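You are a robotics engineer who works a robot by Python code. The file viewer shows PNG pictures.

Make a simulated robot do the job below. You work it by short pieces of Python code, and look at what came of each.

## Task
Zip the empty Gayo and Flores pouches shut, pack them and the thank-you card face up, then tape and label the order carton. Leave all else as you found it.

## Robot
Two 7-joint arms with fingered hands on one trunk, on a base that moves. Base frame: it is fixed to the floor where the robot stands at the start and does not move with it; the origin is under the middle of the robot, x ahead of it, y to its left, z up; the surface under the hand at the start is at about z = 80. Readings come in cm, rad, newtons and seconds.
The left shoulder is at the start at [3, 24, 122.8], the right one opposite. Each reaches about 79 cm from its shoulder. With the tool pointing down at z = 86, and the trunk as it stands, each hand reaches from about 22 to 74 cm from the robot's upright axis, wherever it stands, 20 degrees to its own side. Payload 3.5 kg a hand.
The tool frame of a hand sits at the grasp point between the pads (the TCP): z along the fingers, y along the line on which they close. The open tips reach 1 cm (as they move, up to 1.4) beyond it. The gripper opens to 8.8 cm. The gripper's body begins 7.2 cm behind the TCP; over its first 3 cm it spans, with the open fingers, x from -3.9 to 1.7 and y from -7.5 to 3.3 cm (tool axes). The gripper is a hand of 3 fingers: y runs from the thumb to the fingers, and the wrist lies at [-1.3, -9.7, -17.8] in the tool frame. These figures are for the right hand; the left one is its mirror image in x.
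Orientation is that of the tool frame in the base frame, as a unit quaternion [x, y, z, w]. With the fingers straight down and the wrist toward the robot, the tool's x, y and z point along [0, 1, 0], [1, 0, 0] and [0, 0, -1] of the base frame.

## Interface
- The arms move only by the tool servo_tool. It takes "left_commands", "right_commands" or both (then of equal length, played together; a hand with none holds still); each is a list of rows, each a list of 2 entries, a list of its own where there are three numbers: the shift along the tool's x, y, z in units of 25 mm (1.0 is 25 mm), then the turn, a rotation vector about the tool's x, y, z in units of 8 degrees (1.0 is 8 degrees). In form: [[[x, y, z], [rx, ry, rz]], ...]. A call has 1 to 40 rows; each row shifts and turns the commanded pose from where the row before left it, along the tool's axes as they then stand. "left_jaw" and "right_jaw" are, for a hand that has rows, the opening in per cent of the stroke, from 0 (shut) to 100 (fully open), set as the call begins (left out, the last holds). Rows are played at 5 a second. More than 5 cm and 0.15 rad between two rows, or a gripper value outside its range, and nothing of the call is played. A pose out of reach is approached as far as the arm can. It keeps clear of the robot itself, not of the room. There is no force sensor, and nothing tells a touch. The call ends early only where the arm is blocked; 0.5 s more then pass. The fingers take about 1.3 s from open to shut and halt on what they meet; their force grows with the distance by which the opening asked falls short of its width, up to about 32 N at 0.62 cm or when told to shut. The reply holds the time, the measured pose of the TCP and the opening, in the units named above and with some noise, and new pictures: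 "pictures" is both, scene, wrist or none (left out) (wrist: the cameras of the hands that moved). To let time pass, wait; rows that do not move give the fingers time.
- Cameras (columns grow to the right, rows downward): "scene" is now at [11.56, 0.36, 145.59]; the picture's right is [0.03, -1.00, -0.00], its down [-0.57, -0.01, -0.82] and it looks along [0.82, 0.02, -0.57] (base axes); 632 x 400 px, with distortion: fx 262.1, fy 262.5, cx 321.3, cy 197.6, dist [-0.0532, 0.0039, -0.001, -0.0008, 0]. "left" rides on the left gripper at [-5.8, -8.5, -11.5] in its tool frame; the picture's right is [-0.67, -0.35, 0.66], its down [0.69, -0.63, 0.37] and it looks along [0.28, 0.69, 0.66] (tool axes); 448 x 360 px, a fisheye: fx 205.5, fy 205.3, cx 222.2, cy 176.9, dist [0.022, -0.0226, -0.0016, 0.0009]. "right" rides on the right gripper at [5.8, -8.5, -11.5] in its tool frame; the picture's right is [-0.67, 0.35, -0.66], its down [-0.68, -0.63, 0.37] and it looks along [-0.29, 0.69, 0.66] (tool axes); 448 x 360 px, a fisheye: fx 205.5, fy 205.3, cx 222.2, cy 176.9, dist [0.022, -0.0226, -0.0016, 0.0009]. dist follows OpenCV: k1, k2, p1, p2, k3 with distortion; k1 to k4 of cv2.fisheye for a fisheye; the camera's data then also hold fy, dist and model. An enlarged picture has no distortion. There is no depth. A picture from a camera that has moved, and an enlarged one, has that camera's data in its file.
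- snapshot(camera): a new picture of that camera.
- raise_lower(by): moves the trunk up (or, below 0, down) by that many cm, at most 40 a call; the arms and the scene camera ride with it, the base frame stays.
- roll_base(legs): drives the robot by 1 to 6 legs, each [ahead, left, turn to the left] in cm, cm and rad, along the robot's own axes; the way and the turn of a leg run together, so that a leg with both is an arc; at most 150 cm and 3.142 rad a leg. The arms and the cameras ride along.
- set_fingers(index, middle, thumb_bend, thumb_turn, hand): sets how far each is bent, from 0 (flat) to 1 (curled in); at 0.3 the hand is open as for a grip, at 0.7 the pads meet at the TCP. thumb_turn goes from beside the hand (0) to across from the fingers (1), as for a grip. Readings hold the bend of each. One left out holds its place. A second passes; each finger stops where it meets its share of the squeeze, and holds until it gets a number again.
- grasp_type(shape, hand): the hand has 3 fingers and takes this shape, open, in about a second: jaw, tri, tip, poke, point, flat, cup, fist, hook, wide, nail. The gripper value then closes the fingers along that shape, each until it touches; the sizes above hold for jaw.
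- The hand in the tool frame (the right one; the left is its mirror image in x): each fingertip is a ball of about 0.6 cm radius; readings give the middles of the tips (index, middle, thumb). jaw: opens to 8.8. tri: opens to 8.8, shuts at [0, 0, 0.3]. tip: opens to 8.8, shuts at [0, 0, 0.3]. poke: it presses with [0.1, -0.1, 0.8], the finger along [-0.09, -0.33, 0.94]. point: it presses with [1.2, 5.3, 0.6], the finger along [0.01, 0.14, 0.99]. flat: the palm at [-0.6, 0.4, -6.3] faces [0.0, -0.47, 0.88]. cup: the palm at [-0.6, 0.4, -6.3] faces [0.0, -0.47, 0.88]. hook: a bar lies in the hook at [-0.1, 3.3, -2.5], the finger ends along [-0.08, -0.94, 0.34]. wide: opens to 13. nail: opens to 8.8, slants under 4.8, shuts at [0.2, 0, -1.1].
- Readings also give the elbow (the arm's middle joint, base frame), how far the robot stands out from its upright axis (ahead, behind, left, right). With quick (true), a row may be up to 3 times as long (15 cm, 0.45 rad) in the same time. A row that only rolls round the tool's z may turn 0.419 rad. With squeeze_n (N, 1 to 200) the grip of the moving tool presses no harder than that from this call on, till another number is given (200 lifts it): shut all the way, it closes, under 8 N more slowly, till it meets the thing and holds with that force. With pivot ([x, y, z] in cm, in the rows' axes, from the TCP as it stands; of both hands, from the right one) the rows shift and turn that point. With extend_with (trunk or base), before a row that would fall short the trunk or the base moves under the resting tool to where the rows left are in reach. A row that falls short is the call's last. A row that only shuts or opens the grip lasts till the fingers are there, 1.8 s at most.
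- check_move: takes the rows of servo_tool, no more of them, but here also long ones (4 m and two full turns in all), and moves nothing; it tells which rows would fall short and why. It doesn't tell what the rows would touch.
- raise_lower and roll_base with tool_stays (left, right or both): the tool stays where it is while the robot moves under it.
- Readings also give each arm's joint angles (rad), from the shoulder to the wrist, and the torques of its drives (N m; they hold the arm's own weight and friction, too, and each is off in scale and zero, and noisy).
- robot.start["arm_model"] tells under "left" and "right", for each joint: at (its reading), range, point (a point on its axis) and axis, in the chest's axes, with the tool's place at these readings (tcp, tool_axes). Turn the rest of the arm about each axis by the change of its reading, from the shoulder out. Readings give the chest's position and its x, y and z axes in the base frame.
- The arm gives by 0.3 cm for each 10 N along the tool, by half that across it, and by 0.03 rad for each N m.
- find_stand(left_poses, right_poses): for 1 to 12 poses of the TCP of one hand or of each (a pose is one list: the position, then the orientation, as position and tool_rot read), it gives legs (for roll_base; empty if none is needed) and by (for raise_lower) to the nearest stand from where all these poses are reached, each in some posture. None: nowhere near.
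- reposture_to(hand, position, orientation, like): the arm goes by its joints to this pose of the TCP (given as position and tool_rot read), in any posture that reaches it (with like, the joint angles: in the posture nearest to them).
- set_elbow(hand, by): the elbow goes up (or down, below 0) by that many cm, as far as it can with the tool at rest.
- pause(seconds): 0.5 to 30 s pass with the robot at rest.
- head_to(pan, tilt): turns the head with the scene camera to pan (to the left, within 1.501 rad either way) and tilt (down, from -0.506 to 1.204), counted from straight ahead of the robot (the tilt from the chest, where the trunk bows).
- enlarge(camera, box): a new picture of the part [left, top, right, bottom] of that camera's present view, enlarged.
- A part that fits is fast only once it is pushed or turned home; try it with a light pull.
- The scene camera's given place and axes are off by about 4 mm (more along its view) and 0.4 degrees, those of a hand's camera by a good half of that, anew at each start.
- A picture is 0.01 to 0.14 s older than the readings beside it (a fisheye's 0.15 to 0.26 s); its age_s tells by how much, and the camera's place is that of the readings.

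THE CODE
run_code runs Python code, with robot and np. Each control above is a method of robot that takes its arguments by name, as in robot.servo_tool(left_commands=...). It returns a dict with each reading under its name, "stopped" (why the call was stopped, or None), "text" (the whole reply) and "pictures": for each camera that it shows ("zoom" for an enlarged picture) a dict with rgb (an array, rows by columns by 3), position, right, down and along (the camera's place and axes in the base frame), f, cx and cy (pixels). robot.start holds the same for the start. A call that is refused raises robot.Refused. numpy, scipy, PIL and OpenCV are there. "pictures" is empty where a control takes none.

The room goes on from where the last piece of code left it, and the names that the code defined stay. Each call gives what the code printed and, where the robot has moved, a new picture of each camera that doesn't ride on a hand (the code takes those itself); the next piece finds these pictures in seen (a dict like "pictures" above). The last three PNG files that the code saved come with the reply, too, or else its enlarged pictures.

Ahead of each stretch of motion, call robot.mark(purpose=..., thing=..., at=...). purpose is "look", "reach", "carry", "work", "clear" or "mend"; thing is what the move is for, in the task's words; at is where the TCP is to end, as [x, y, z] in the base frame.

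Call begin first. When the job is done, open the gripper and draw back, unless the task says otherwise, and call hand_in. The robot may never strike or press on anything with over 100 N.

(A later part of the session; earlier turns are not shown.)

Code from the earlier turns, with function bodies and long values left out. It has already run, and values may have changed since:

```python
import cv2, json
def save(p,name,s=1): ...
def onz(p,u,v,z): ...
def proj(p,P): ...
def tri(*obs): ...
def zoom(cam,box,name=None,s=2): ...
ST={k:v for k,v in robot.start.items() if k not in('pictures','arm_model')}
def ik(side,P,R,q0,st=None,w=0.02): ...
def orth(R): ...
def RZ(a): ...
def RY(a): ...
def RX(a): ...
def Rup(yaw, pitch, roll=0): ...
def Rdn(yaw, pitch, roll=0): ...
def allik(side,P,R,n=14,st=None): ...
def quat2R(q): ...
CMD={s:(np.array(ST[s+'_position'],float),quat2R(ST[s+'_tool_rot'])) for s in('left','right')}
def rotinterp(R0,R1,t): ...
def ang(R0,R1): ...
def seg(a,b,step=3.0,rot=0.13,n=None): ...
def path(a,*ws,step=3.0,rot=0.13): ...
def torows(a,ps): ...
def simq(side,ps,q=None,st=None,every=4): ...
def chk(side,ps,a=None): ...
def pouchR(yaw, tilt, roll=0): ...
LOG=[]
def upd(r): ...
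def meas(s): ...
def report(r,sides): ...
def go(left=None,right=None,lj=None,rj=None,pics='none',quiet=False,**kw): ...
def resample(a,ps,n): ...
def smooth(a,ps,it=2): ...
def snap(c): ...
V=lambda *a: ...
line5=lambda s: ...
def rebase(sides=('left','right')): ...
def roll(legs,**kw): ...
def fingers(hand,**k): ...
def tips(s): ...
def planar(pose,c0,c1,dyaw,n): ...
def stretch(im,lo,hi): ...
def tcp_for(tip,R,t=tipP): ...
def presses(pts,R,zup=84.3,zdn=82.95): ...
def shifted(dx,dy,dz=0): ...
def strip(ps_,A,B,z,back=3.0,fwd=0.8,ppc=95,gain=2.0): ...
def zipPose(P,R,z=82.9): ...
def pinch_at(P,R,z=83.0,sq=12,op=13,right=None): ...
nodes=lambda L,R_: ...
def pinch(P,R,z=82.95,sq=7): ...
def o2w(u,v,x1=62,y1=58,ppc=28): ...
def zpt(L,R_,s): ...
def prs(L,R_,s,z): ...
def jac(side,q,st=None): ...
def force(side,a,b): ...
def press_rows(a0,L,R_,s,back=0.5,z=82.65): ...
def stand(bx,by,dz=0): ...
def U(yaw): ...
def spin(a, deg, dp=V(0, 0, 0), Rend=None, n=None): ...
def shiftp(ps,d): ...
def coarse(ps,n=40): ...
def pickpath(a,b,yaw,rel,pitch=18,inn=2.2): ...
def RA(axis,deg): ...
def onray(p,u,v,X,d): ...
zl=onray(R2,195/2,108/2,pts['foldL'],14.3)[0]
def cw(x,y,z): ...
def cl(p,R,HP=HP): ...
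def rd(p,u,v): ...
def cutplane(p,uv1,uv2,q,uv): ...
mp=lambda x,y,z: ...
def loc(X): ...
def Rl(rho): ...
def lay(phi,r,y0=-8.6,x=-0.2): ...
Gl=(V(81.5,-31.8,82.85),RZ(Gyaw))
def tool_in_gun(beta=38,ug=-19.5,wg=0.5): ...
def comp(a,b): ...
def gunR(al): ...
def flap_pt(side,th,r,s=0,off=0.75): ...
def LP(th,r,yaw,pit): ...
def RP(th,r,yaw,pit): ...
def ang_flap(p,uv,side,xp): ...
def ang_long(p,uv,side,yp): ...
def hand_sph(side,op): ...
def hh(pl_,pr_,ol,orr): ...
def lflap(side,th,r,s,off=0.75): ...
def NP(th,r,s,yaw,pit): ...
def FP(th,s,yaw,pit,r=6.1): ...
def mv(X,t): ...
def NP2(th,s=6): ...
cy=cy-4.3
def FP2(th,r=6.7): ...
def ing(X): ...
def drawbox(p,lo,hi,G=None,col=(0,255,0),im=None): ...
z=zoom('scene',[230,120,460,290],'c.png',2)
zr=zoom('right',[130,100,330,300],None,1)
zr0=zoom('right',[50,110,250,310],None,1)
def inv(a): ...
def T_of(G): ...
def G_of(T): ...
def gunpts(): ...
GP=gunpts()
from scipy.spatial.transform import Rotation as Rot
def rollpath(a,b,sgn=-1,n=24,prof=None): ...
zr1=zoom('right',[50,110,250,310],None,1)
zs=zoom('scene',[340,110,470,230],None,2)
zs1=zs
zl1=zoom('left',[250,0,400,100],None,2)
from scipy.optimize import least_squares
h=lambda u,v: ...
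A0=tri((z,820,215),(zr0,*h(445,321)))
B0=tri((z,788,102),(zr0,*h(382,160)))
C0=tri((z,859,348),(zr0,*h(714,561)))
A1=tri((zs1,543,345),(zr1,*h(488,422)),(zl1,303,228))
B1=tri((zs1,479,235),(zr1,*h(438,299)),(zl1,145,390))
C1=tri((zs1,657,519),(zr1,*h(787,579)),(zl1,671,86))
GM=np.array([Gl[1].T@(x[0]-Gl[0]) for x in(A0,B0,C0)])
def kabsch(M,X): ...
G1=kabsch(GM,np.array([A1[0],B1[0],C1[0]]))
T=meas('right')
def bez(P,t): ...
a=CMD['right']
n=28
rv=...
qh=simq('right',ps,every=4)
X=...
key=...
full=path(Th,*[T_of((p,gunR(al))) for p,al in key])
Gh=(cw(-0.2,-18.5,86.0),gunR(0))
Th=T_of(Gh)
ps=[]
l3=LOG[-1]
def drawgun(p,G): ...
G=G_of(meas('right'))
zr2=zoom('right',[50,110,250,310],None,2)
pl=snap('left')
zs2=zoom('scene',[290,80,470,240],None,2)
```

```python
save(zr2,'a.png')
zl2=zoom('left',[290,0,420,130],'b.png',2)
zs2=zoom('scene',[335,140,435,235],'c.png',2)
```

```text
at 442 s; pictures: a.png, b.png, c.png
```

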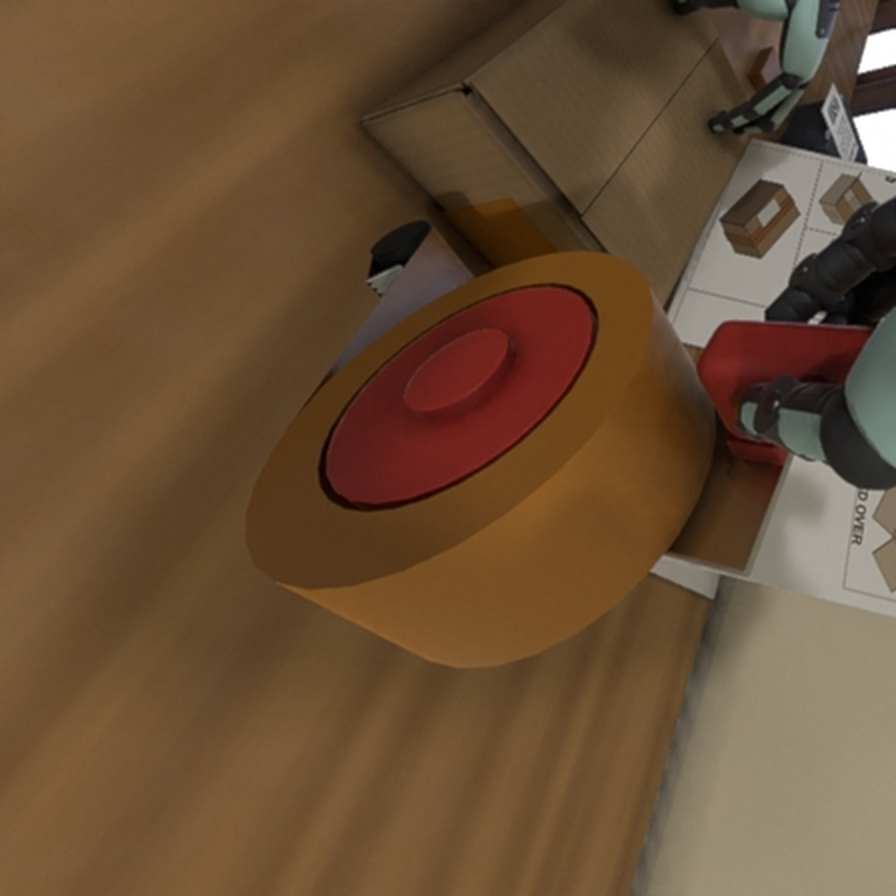

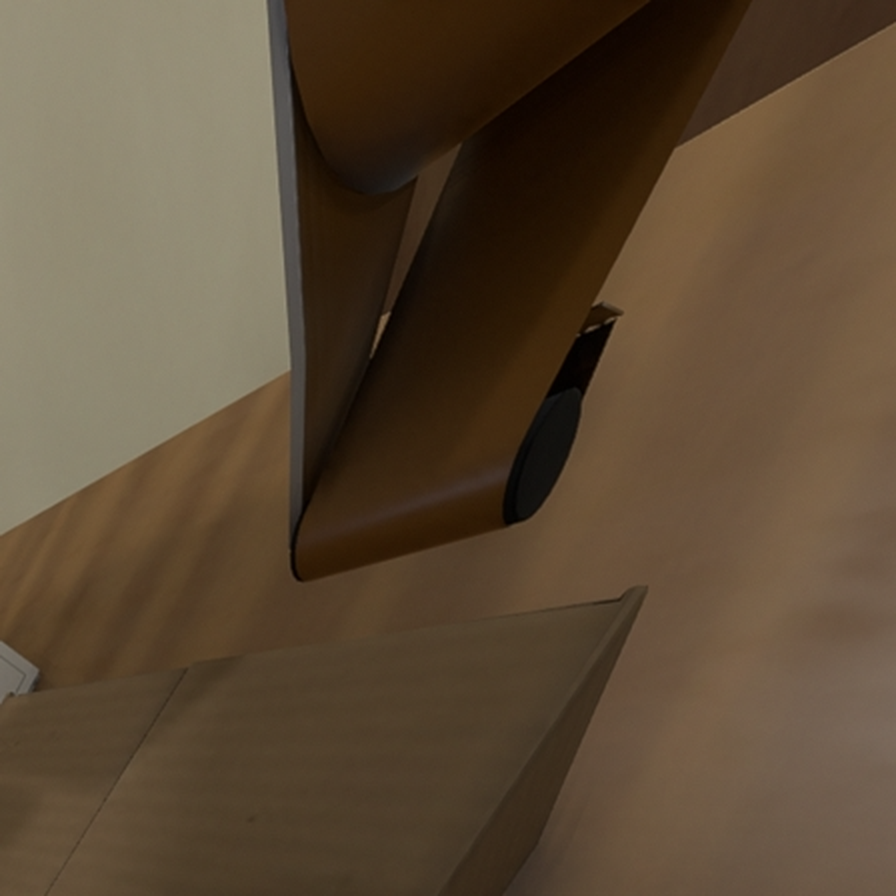

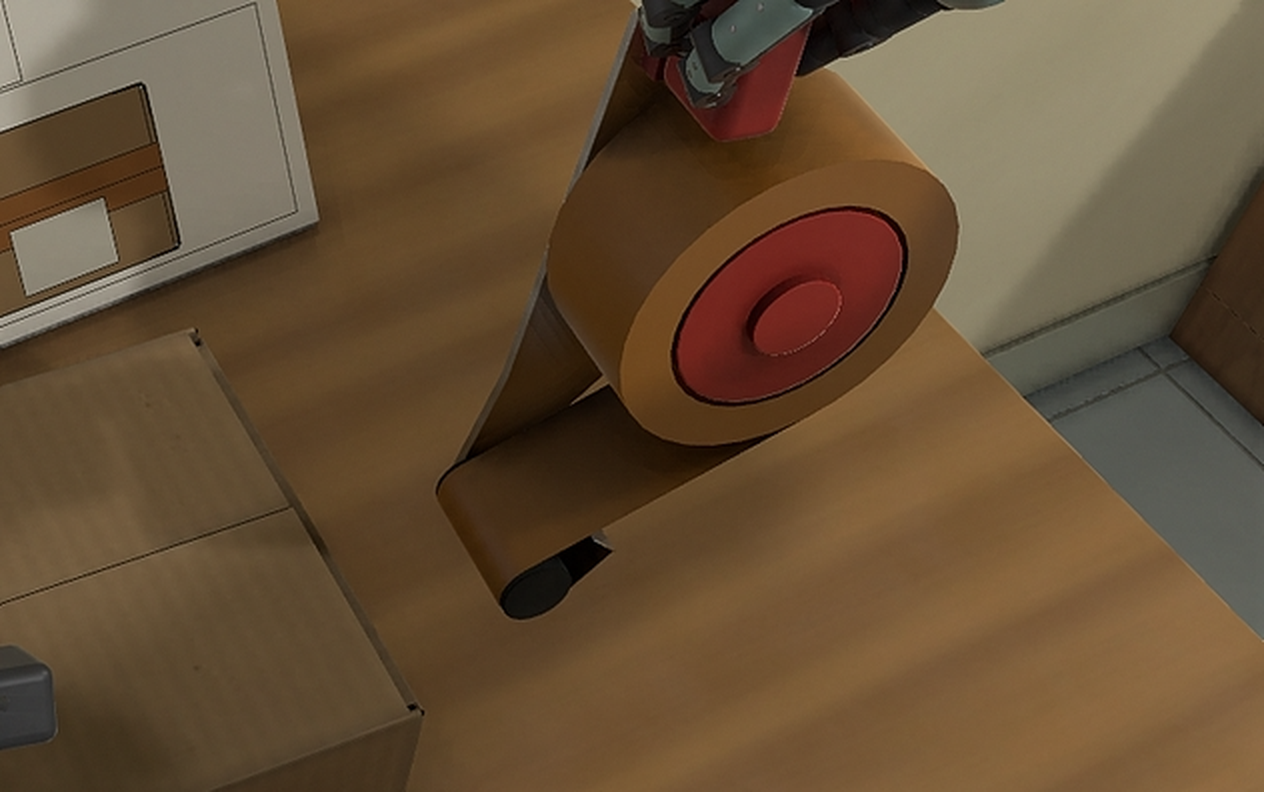

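```python
def fitgun(obs,G0):
    def res(x):
        G=(G0[0]+x[:3],Rot.from_rotvec(x[3:]).as_matrix()@G0[1]); out=[]
        for p,m,u,v in obs:
            X=G[0]+G[1]@np.array(m,float); w=rd(p,u,v); o=np.array(p['position'],float); d=X-o; out+=list(d-w*(d@w))
        return np.array(out)
    s=least_squares(res,np.zeros(6)); x=s.x; print('res',np.round(np.linalg.norm(res(x).reshape(-1,3),axis=1),2))
    return (G0[0]+x[:3],Rot.from_rotvec(x[3:]).as_matrix()@G0[1])
A2=tri((zs2,797,317),(zr2,457,371)); B2=tri((zs2,537,589),(zr2,401,243),(zl2,545,456)); print(A2,B2,loc(B2[0]))
Bf=tri((zs2,437,493),(zl2,295,555)); Bn=tri((zs2,501,600),(zl2,505,497)); print('roller front line',loc(Bf[0]),Bf[1],loc(Bn[0]),Bn[1])
bl=tri((zs2,611,551),(zl2,621,314),(zr2,380,296)); print('blade',loc(bl[0]),bl[1])
mA=V(-10.8,6.05,2.75); mB=V(0,0,2.45); mC=GM[2]
G2=fitgun([(zs2,mA,797,317),(zr2,mA,457,371),(zs2,mB,537,589),(zr2,mB,401,243),(zl2,mB,545,456),(zr2,mC,748,573)],G_of(meas('right')))
print(loc(G2[0]),G2[1],np.degrees(Rot.from_matrix(G2[1]@gunR(0).T).as_rotvec())); print(comp(inv(G2),meas('right')))
print('in gun',[np.round(G2[1].T@(x[0]-G2[0]),2) for x in(Bf,Bn,bl)])
S=tri((zs2,290,508),(zr2,582,217),(zl2,187,667)); print('seam R',loc(S[0]),S[1])
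K=tri((zs2,420,711),(zr2,465,91),(zl2,640,590)); print('corner near R',loc(K[0]),K[1])
K2=tri((zs2,196,332),(zl2,8,697)); print('corner far R',loc(K2[0]),K2[1])
print('seam L',loc(onz(zr2,718,42,88.5)),'bottom near R',loc(onz(zr2,362,122,80)))
for uv in[(534,679),(653,116),(448,470)]: print(loc(onz(pl,uv[0]/2-.25,uv[1]/2-.25,88.5)))
print(loc(onz(zs2,0,604,88.5)),loc(onz(zs2,290,508,88.5)))
```

```text
(array([ 55.49, -21.44,  96.92]), np.float64(0.17)) (array([ 55.25, -14.85,  86.93]), np.float64(0.21)) [ -4.79 -17.72  86.93]
roller front line [ -0.12 -16.33  87.26] 0.09 [ -4.67 -16.27  87.23] 0.07
blade [ -4.59 -20.33  87.82] 0.21
res [0.29 0.13 0.22 0.18 0.25 0.28]
[ -2.29 -17.8   86.57] [[-0.05 -0.05 -1.  ]
 [ 0.06 -1.    0.04]
 [-1.   -0.06  0.06]] [ 3.35  3.1  -2.72]
(array([-18.8 ,   3.5 ,   0.35]), array([[ 0.48, -0.03,  0.88],
       [-0.06, -1.  , -0.  ],
       [ 0.88, -0.05, -0.48]]))
in gun [array([-0.71, -1.61, -2.06]), array([-0.44, -1.44,  2.48]), array([-1.28,  2.57,  2.25])]
seam R [ -0.07 -10.84  88.73] 0.18
corner near R [ -8.16 -11.4   88.36] 0.12
corner far R [  8.33 -11.24  88.32] 0.13
seam L [-0.23 11.16 88.5 ] bottom near R [ -8.37 -11.07  80.  ]
[-8.11 10.57 88.5 ]
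[  0.35 -11.03  88.5 ]
[ 0.02  7.45 88.5 ]
[-0.02 -1.16 88.5 ] [  0.13 -11.04  88.5 ]
at 442 s; pictures: none, as the robot has not moved
```

```python
def plane(p,a,b): n=np.cross(rd(p,*a),rd(p,*b)); return n/np.linalg.norm(n)
def snapedge(p,a,b,w=5,n=14):
    im=cv2.GaussianBlur(p['rgb'].astype(np.float32),(0,0),1.2); a=np.array(a,float);b=np.array(b,float); t=(b-a)/np.linalg.norm(b-a); nn=np.array([-t[1],t[0]]); pts=[]
    for s in np.linspace(.05,.95,n):
        c=a+(b-a)*s; o=np.arange(-w,w+.01,.25); P=(c+o[:,None]*nn).astype(np.float32)
        v=cv2.remap(im,P[:,0:1],P[:,1:2],cv2.INTER_LINEAR)[:,0]; g=np.linalg.norm(v[4:]-v[:-4],axis=1); pts.append(P[2+g.argmax()])
    pts=np.array(pts); vx,vy,x0,y0=cv2.fitLine(pts,cv2.DIST_HUBER,0,.01,.01).ravel(); d=np.array([vx,vy]); c=np.array([x0,y0])
    return tuple(c+d*((a-c)@d)),tuple(c+d*((b-c)@d))
e=[(zs2,snapedge(zs2,(440,500),(500,602))),(zl2,snapedge(zl2,(305,580),(505,525))),(zs2,snapedge(zs2,(845,78),(925,168))),(zr2,snapedge(zr2,(285,590),(430,660))),(zr2,snapedge(zr2,(432,228),(470,275))),(zl2,snapedge(zl2,(470,135),(640,5))),(zr2,snapedge(zr2,(652,288),(700,372)))]
N=np.array([plane(p,*ab) for p,ab in e]); 
for idx in([0,1],[0,1,2,3,5],[0,1,2,3,4,5,6]):
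    w=np.linalg.svd(N[idx])[2][-1]; w=w*np.sign(-w[0]); print(np.round(w,3).tolist(),np.round(np.degrees(N@w),1))
```

```text
[-0.996, 0.056, 0.076] [-0.  -0.   0.2  0.5  1.1  0.3 -0.4]
[-0.995, 0.062, 0.084] [ 0.1 -0.2  0.1  0.1  0.5 -0.  -0.9]
[-0.995, 0.061, 0.081] [ 0.1 -0.1  0.2  0.2  0.7  0.1 -0.8]
at 442 s; pictures: none, as the robot has not moved
```

```python
def fixw(G,w,piv=V(0,0,2.45)):
    w=np.array(w)/np.linalg.norm(w); axis=np.cross(G[1][:,2],w); R=Rot.from_rotvec(axis).as_matrix()@G[1]
    return G[0]+G[1]@piv-R@piv,R
G2=fixw(G2,(-0.995,0.06,0.075)); G2=(G2[0]+(B2[0]-(G2[0]+G2[1]@mB))*.7,G2[1]); print(loc(G2[0]))
CMD['right']=meas('right'); TG=comp(inv(G2),CMD['right']); print(TG)
def TP(y,z,al,x=0.0): return T_of((cw(x,y,z),gunR(al)))
ps=path(CMD['right'],(*TP(-14.0,84.2,0),1.0),(*TP(-12.0,84.1,0),0.4)); ps=smooth(CMD['right'],ps,1)
Lh=(cw(-0.2,5.8,88.85),Rdn(-18,90))
robot.mark(purpose='work',thing='order carton (tape gun on the right end wall)',at=[float(x) for x in ps[-1][0]])
r=go(right=ps,left=path(CMD['left'],Lh,step=.1)); l4=LOG[-1]; print(ST['right_fingertips'],force('right',l3,l4),force('left',l3,l4))
def look(box=[315,140,415,235]):
    global zr,zs,zl
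    G=G_of(meas('right'))
    zr=zoom('right',[70,110,210,250],None,2); save(drawgun(zr,G),'a.png')
    zl=zoom('left',[270,0,420,150],None,2); save(drawgun(zl,G),'b.png')
    zs=zoom('scene',box,None,2); save(drawgun(zs,G),'c.png')
look()
```

```text
[ -2.34 -17.86  86.68]
(array([-18.68,   3.44,   0.59]), array([[ 0.49, -0.03,  0.87],
       [-0.04, -1.  , -0.01],
       [ 0.87, -0.03, -0.5 ]]))
t 445.3 stopped: None
  left [59.66  8.53 89.35] err [-0.1  -0.16  0.5 ] rot [-0.08 -0.48  0.02] w 7.35 q [ 1.19  0.3  -1.36  1.6   0.95 -1.52  1.79]
  right [ 59.32 -12.65 102.78] err [-0.12 -0.09 -0.  ] rot [-0.25  0.25  0.1 ] w 1.38 q [ 0.51  1.52 -0.55  2.   -1.44  0.84  1.6 ]
[[0.61, 1.28, 0.28], [-1.03, 1.43, 0.32], [0.02, -1.31, 0.25]] [-5.75 -8.25  3.12] [ 1.11 -0.64  4.83]
at 445 s; pictures: scene, a.png, b.png, c.png
```

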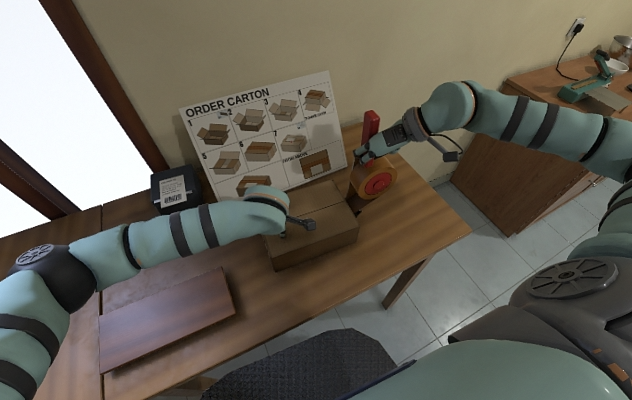

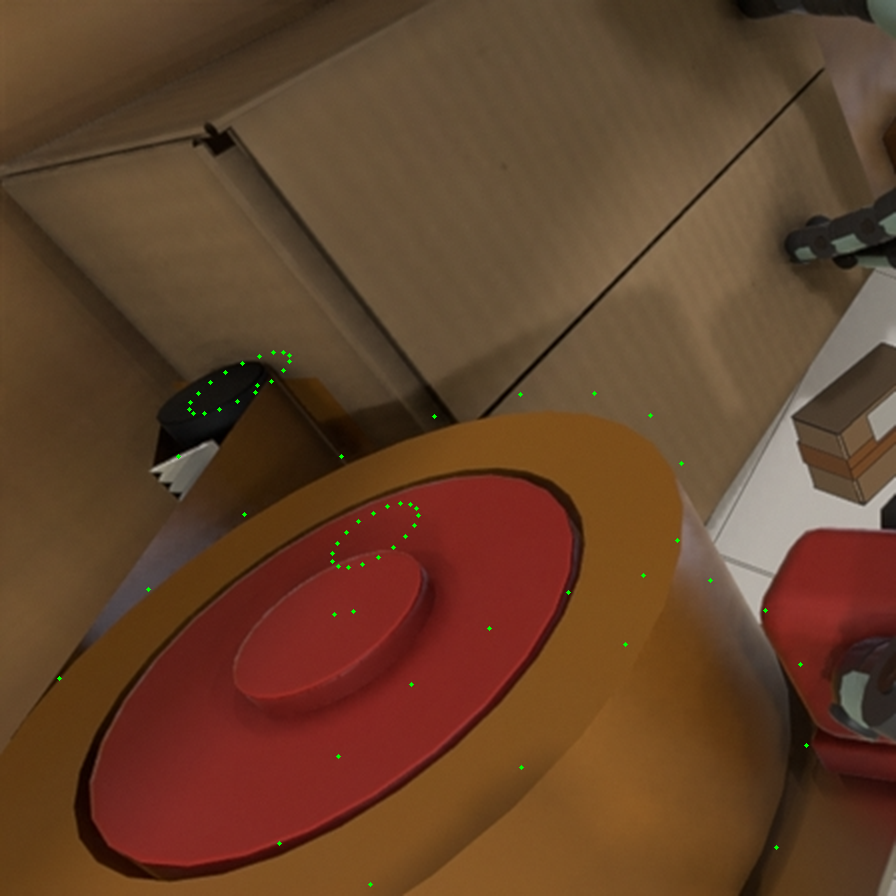

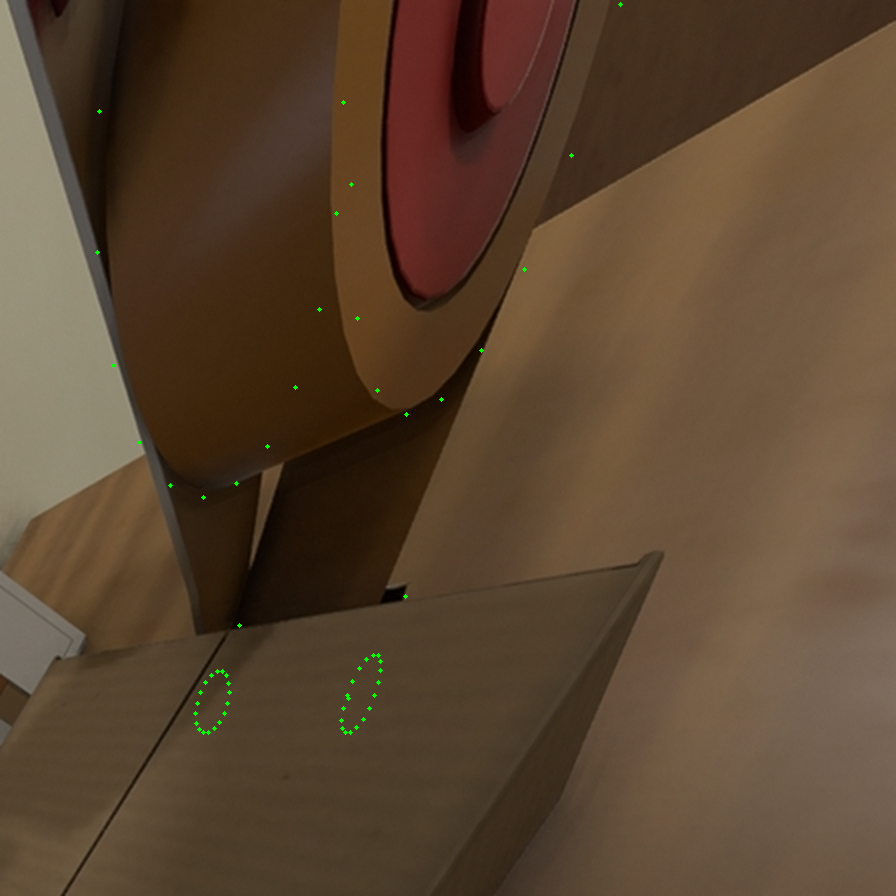

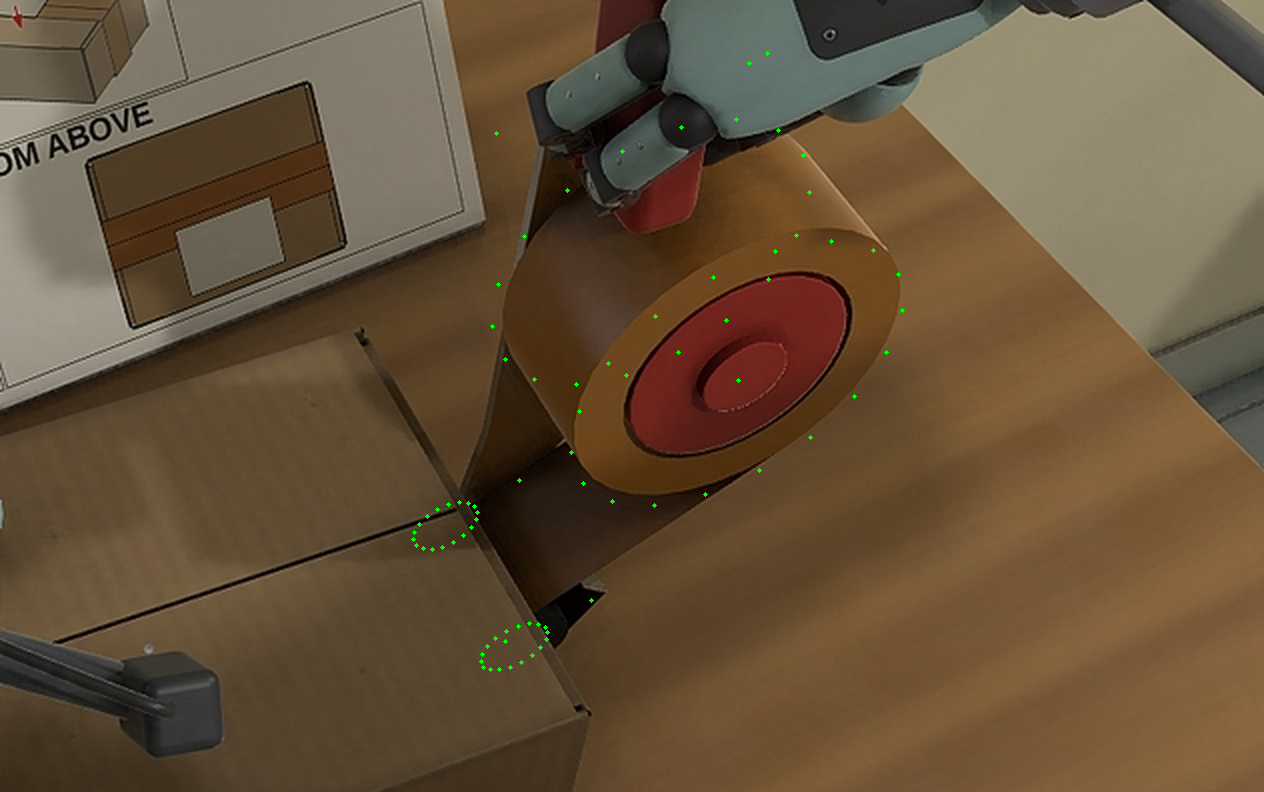

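```python
r=go(right=path(CMD['right'],(*TP(-11.0,84.1,0),0.35))); l5=LOG[-1]
def forceat(side,a,b,X):
    J=jac(side,b[side+'_joint angles']); dt=np.array(b[side+'_joint torques'])-np.array(a[side+'_joint torques'])
    rr=(X-meas(side)[0])/100; Jp=J[:3]+np.cross(J[3:].T,rr).T
    f=np.linalg.lstsq(Jp.T,-dt,rcond=None)[0]; return f,np.round(dt,2),np.round(Jp.T@f+dt,2)
print(forceat('right',l4,l5,cw(0,-11.3,84)),force('left',l4,l5))
r=go(right=path(CMD['right'],(*TP(-11.0,86.4,0),0.5))); l6=LOG[-1]
print(forceat('right',l4,l6,cw(0,-11.3,86)),force('left',l4,l6),ST['right_fingertips'])
look()
```

```text
t 446.4 stopped: None
  right [ 59.5  -11.64 102.85] err [ 0.06 -0.08  0.07] rot [-0.39  0.25  0.18] w 1.38 q [ 0.54  1.51 -0.57  2.02 -1.48  0.84  1.65]
(array([ 0.6 , -0.21, -1.48]), array([ 0.47,  0.03,  0.3 ,  0.61, -0.08,  0.03,  0.05]), array([ 0.08,  0.06, -0.08,  0.32, -0.33, -0.04, -0.04])) [ 0.3  -0.32 -0.18]
t 447.6 stopped: None
  right [ 59.54 -11.51 105.09] err [0.1  0.05 0.01] rot [-0.39  0.25  0.18] w 1.38 q [ 0.57  1.54 -0.54  2.03 -1.46  0.88  1.66]
(array([-0.97, -0.8 ,  0.89]), array([-0.04, -0.58,  0.26, -0.27,  0.06, -0.1 ,  0.02]), array([-0.15, -0.15,  0.22, -0.27,  0.08,  0.18,  0.07])) [-0.43  0.58  0.31] [[0.61, 1.28, 0.28], [-0.89, 1.48, 0.42], [0.06, -1.46, 0.18]]
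at 448 s; pictures: scene, a.png, b.png, c.png
```

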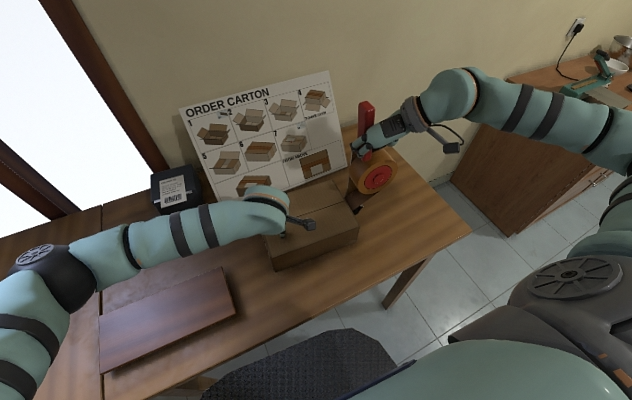

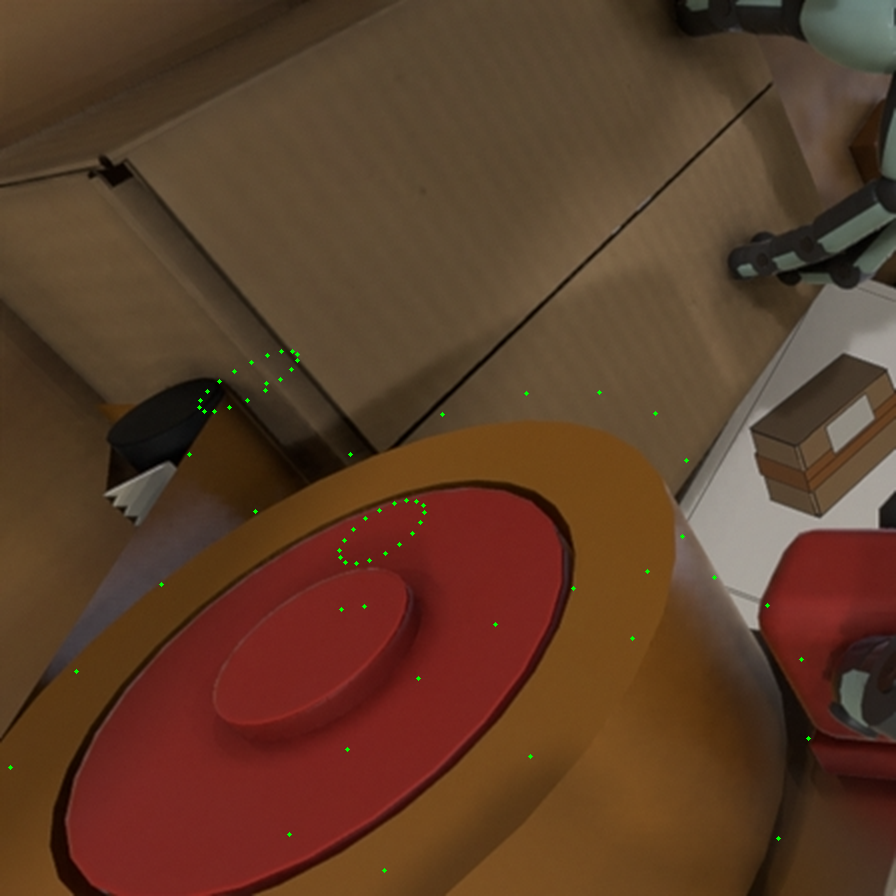

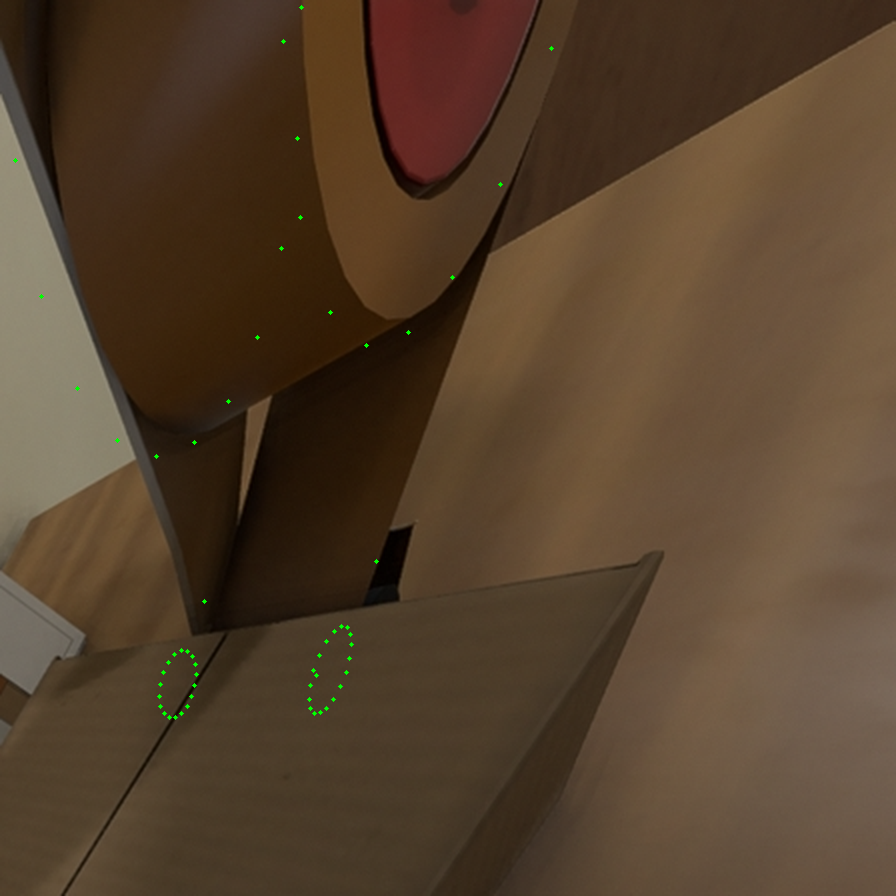

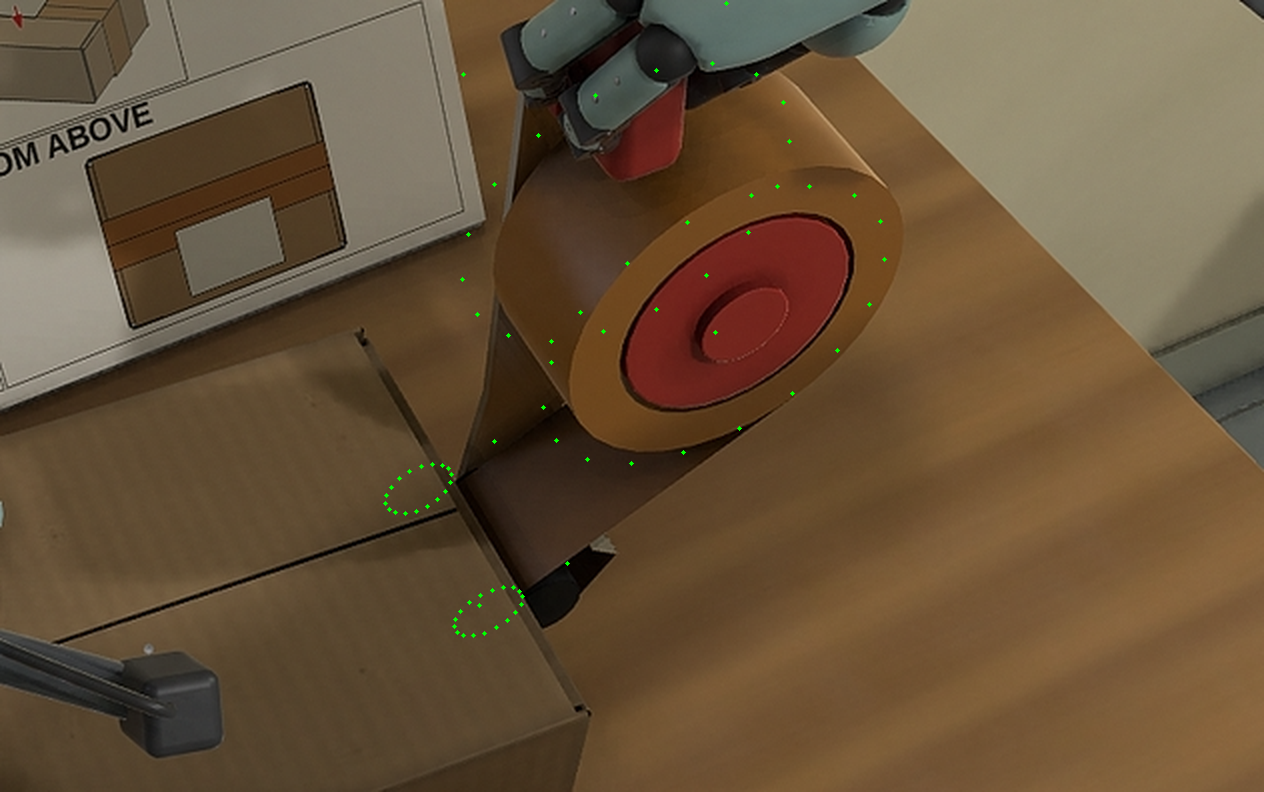

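```python
zz=zoom('right',[85,150,135,200],'a.png',2)
zz2=zoom('scene',[345,180,385,220],'b.png',2)
zz3=zoom('scene',[335,85,435,185],'c.png',2)
```

```text
at 448 s; pictures: a.png, b.png, c.png
```

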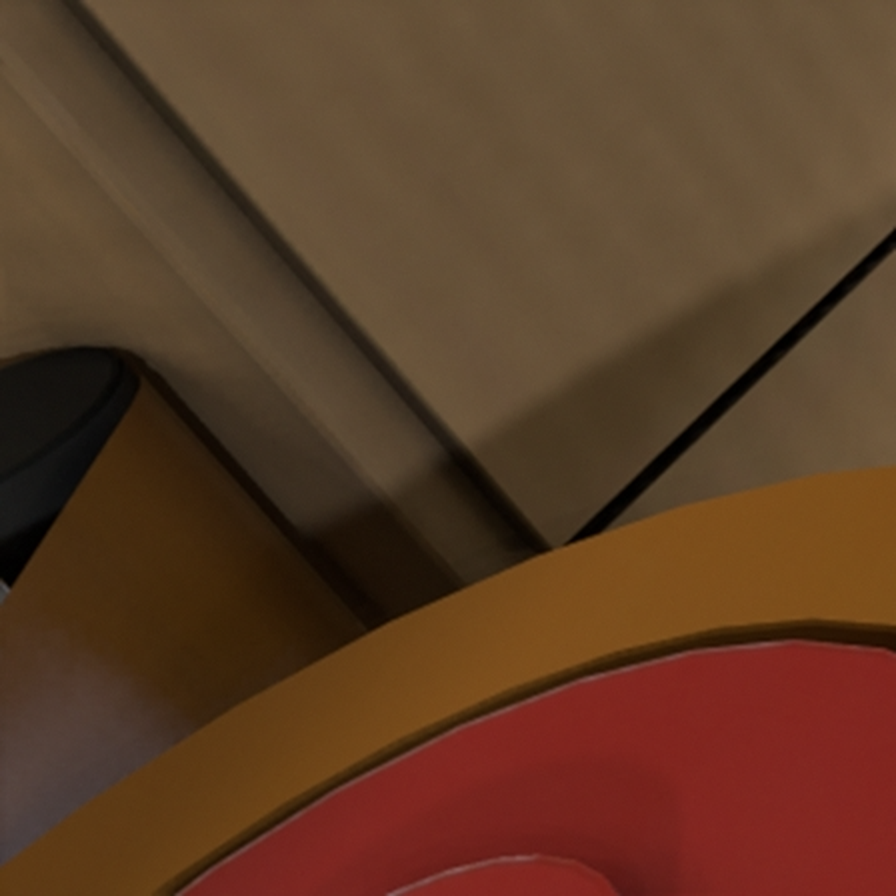

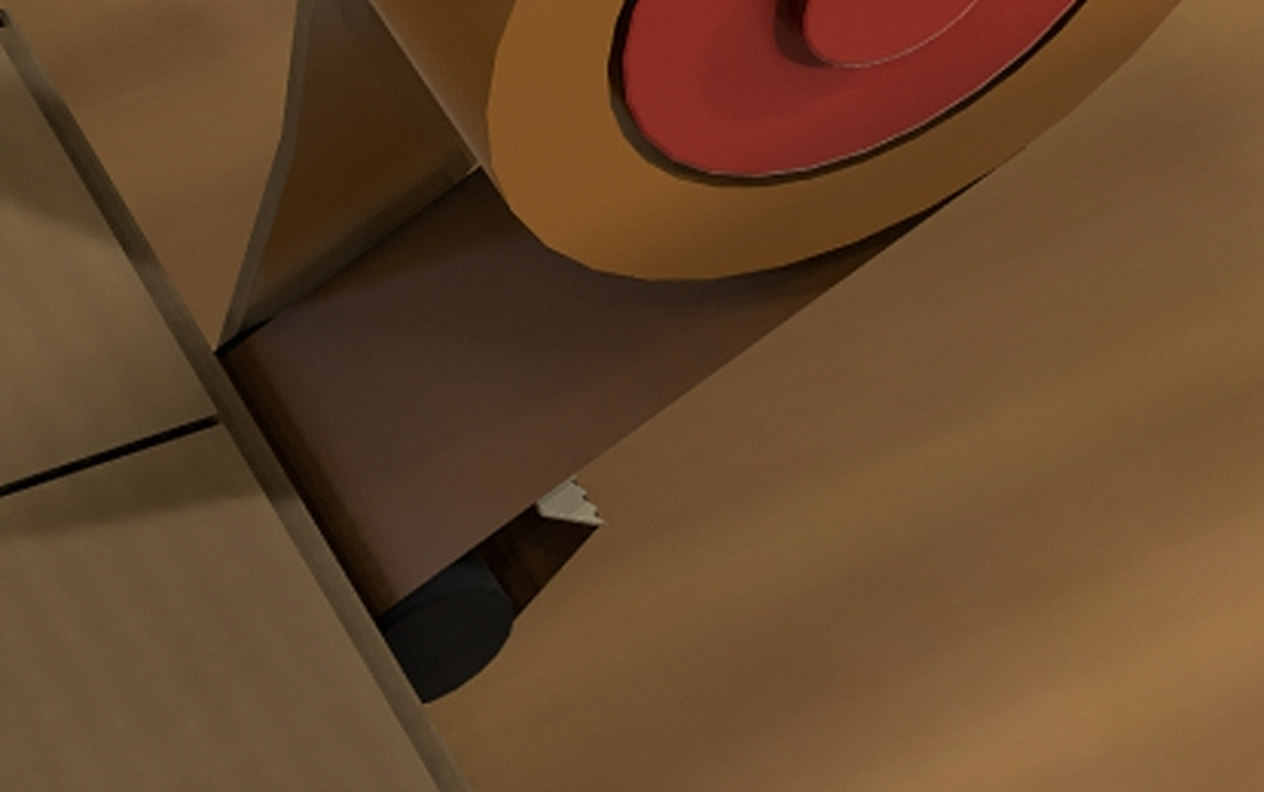

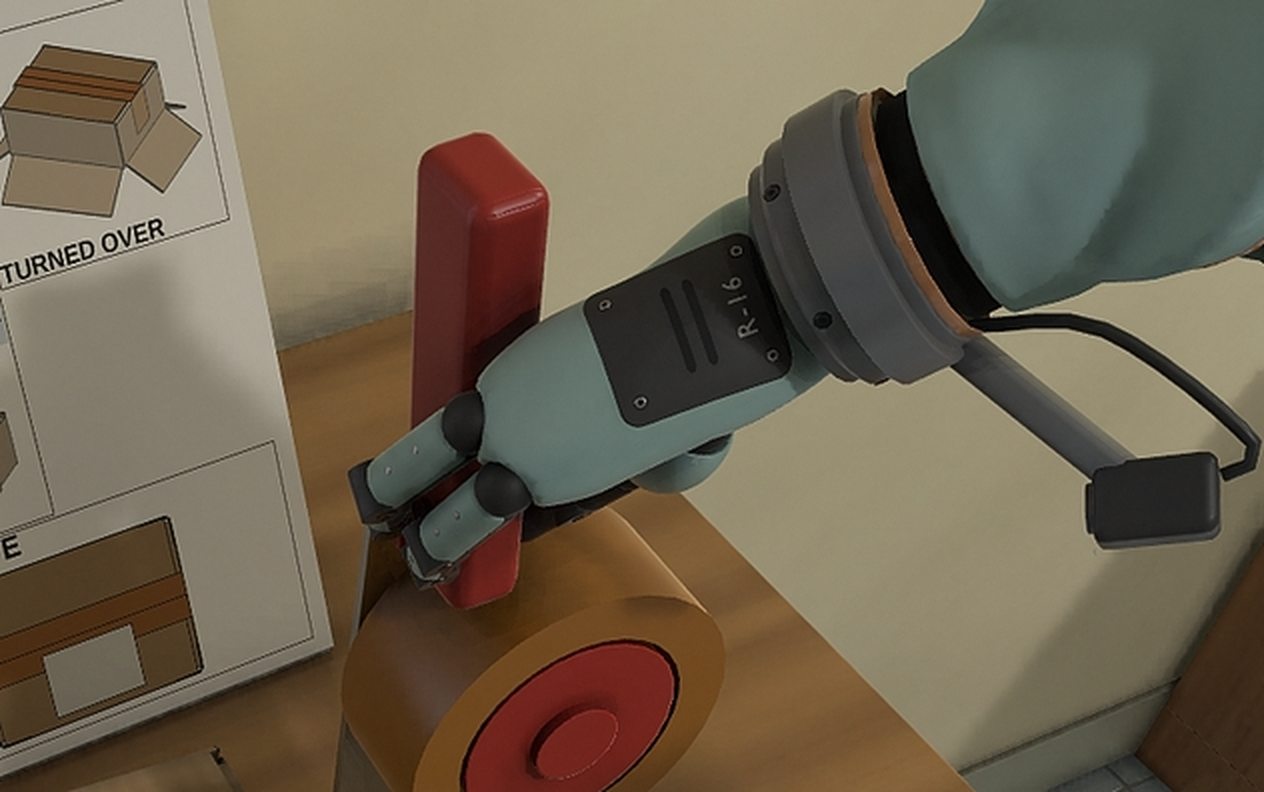

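```python
def TQ(y,z,al,dh,x=0.0):   # gun truly at (y,z,al); hand turned by dh about the pinch
    p,R=TP(y,z,al,x); return p,RA(-U(cy),dh)@R
print(ang(TQ(0,0,0,-10)[1],TP(0,0,-10)[1]))
ps=path(CMD['right'],(*TQ(-12.6,84.1,0,-5),0.6))+path(TQ(-12.6,84.1,0,-5),TQ(-12.6,84.1,0,-16),rot=0.03)
robot.mark(purpose='mend',thing='order carton (tape gun on the right end wall)',at=[float(x) for x in ps[-1][0]])
r=go(right=ps); l7=LOG[-1]
print(forceat('right',l4,l7,cw(0,-11.3,84)),force('left',l4,l7),ST['right_fingertips'],ST['right_bend'])
zr=zoom('right',[50,110,250,310],'a.png',2)
zs=zoom('scene',[330,90,440,235],'c.png',2)
zl=zoom('left',[270,0,420,150],'b.png',2)
```

```text
4.1224736971685386e-17
t 450.4 stopped: None
  right [ 59.47 -13.18 102.9 ] err [ 0.03 -0.02  0.12] rot [-0.88  0.02 -0.  ] w 1.44 q [ 0.29  1.43 -0.34  1.87 -1.08  0.87  1.27]
(array([ 2.45, -0.67, -1.41]), array([-0.25, -0.07, -0.53,  1.31,  0.71,  0.67,  0.12]), array([ 0.05,  0.24, -0.18,  0.36,  0.05, -0.23, -0.32])) [-1.02  1.39  0.87] [[0.61, 1.28, 0.28], [-0.27, 1.49, 0.4], [-0.18, -1.4, 0.08]] [0.64, 0.6, 0.61, 1.0]
at 450 s; pictures: scene, a.png, c.png, b.png
```

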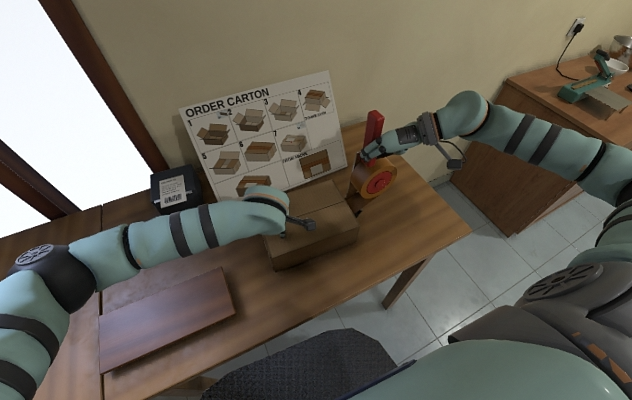

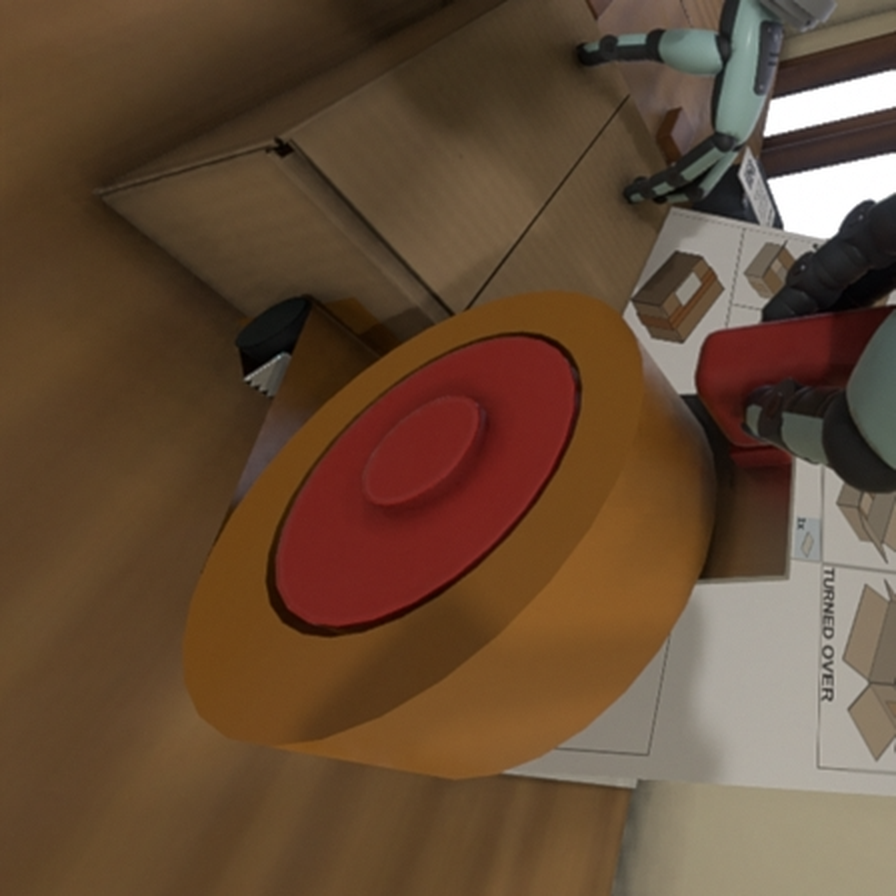

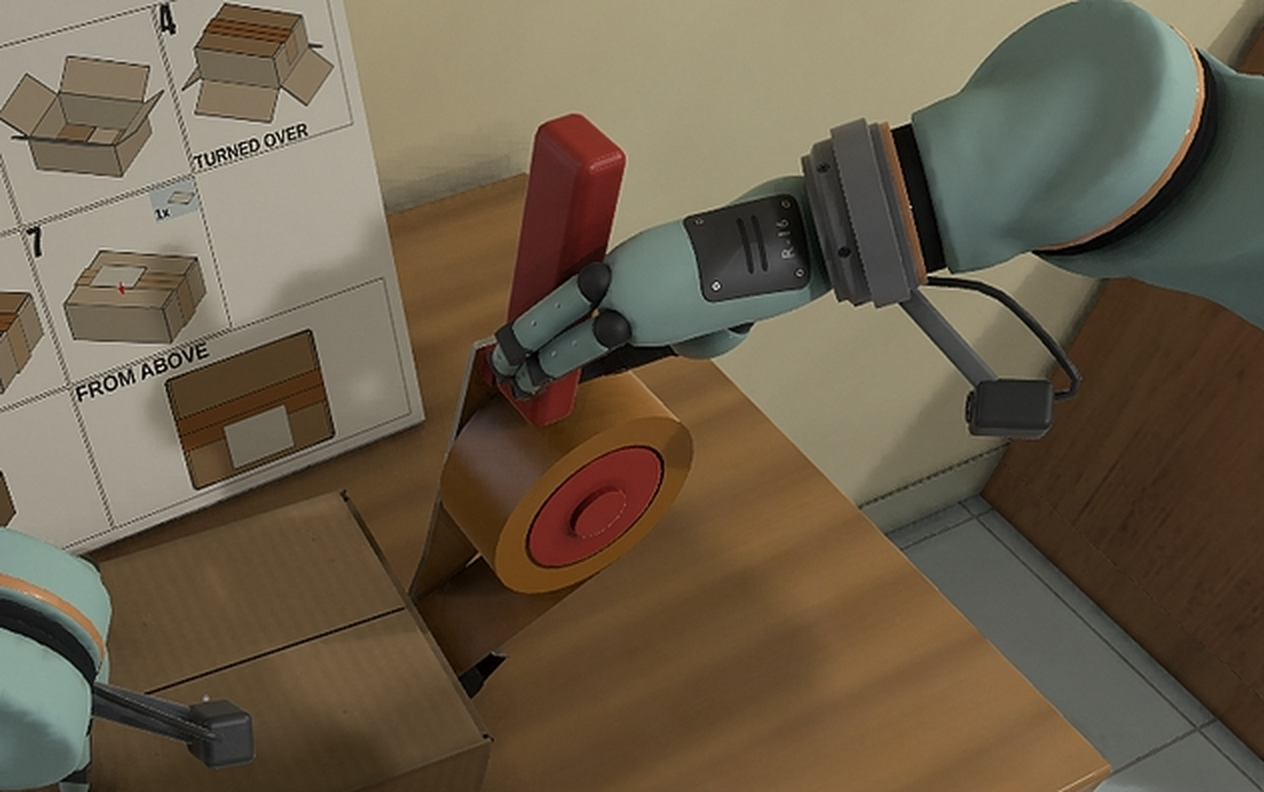

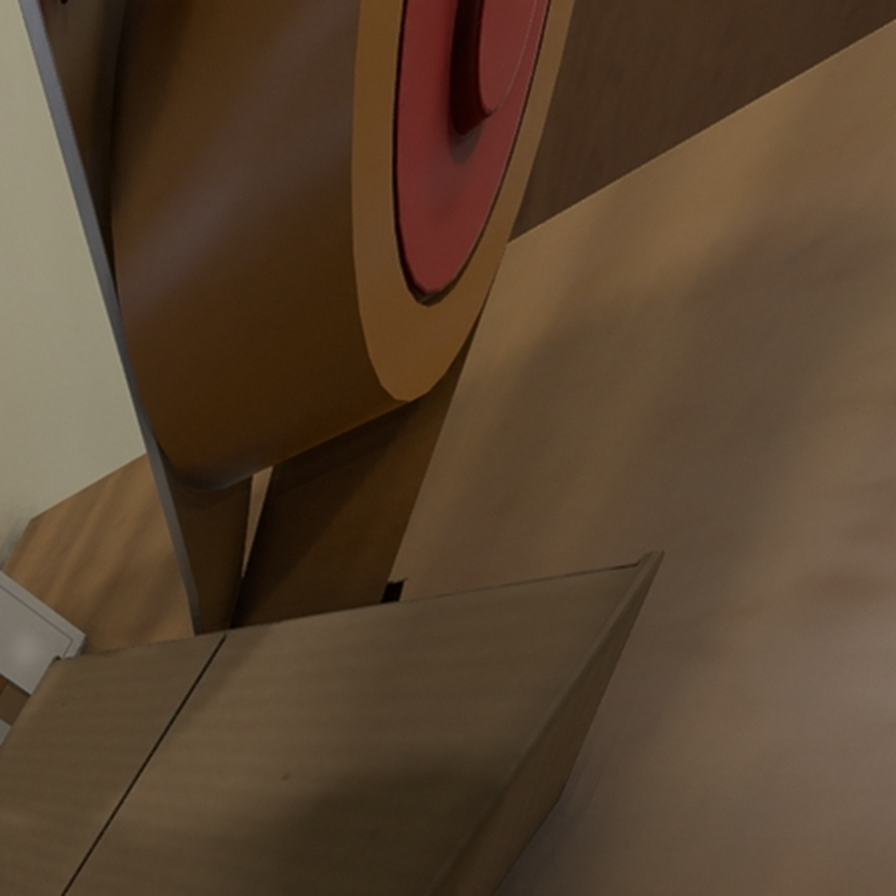

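```python
r=go(right=path(CMD['right'],TQ(-12.6,84.1,0,-21),rot=0.03)); l8=LOG[-1]
print(forceat('right',l7,l8,cw(0,-11.3,84)),force('left',l7,l8),ST['right_fingertips'],ST['right_bend'])
zrA=zoom('right',[70,130,170,230],None,1)
r=go(right=path(CMD['right'],(*TQ(-12.6,86.2,0,-21),0.5))); l9=LOG[-1]
print(forceat('right',l8,l9,cw(0,-11.3,86)),force('left',l8,l9),ST['right_fingertips'],ST['right_bend'])
zrB=zoom('right',[70,130,170,230],None,1); save(np.hstack([zrA['rgb'],zrB['rgb']]),'a.png',1.6)
zs=zoom('scene',[330,90,440,235],'c.png',2)
zl=zoom('left',[270,0,420,150],'b.png',2)
```

```text
t 451.5 stopped: None
  right [ 59.52 -13.45 102.85] err [ 0.08 -0.29  0.07] rot [-1.53  0.22 -0.02] w 1.51 q [ 0.26  1.39 -0.31  1.84 -1.02  0.9   1.2 ]
(array([ 1.35, -2.15, -1.21]), array([-0.24, -0.82,  0.27,  1.84,  0.81,  0.25,  0.37]), array([-0.48,  0.14,  0.35,  0.58, -0.1 , -0.47, -0.05])) [ 2.41 -2.35 -2.43] [[0.41, 1.37, 0.41], [-1.34, 1.52, 0.41], [0.03, -1.48, 0.06]] [0.63, 0.61, 0.59, 1.0]
t 453.0 stopped: None
  right [ 59.53 -13.22 104.92] err [ 0.09 -0.06  0.04] rot [-1.28  0.23 -0.07] w 1.56 q [ 0.26  1.43 -0.28  1.86 -1.    0.91  1.23]
(array([-0.04,  2.93,  0.03]), array([-0.66,  0.95,  0.41, -1.63, -0.64, -0.07, -0.23]), array([-0.28, -0.33,  0.35, -0.48,  0.18,  0.29,  0.04])) [-2.44  2.07  2.09] [[0.64, 1.3, 0.35], [-0.25, 1.48, 0.39], [0.03, -1.48, 0.06]] [0.63, 0.61, 0.59, 1.0]
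at 453 s; pictures: scene, a.png, c.png, b.png
```

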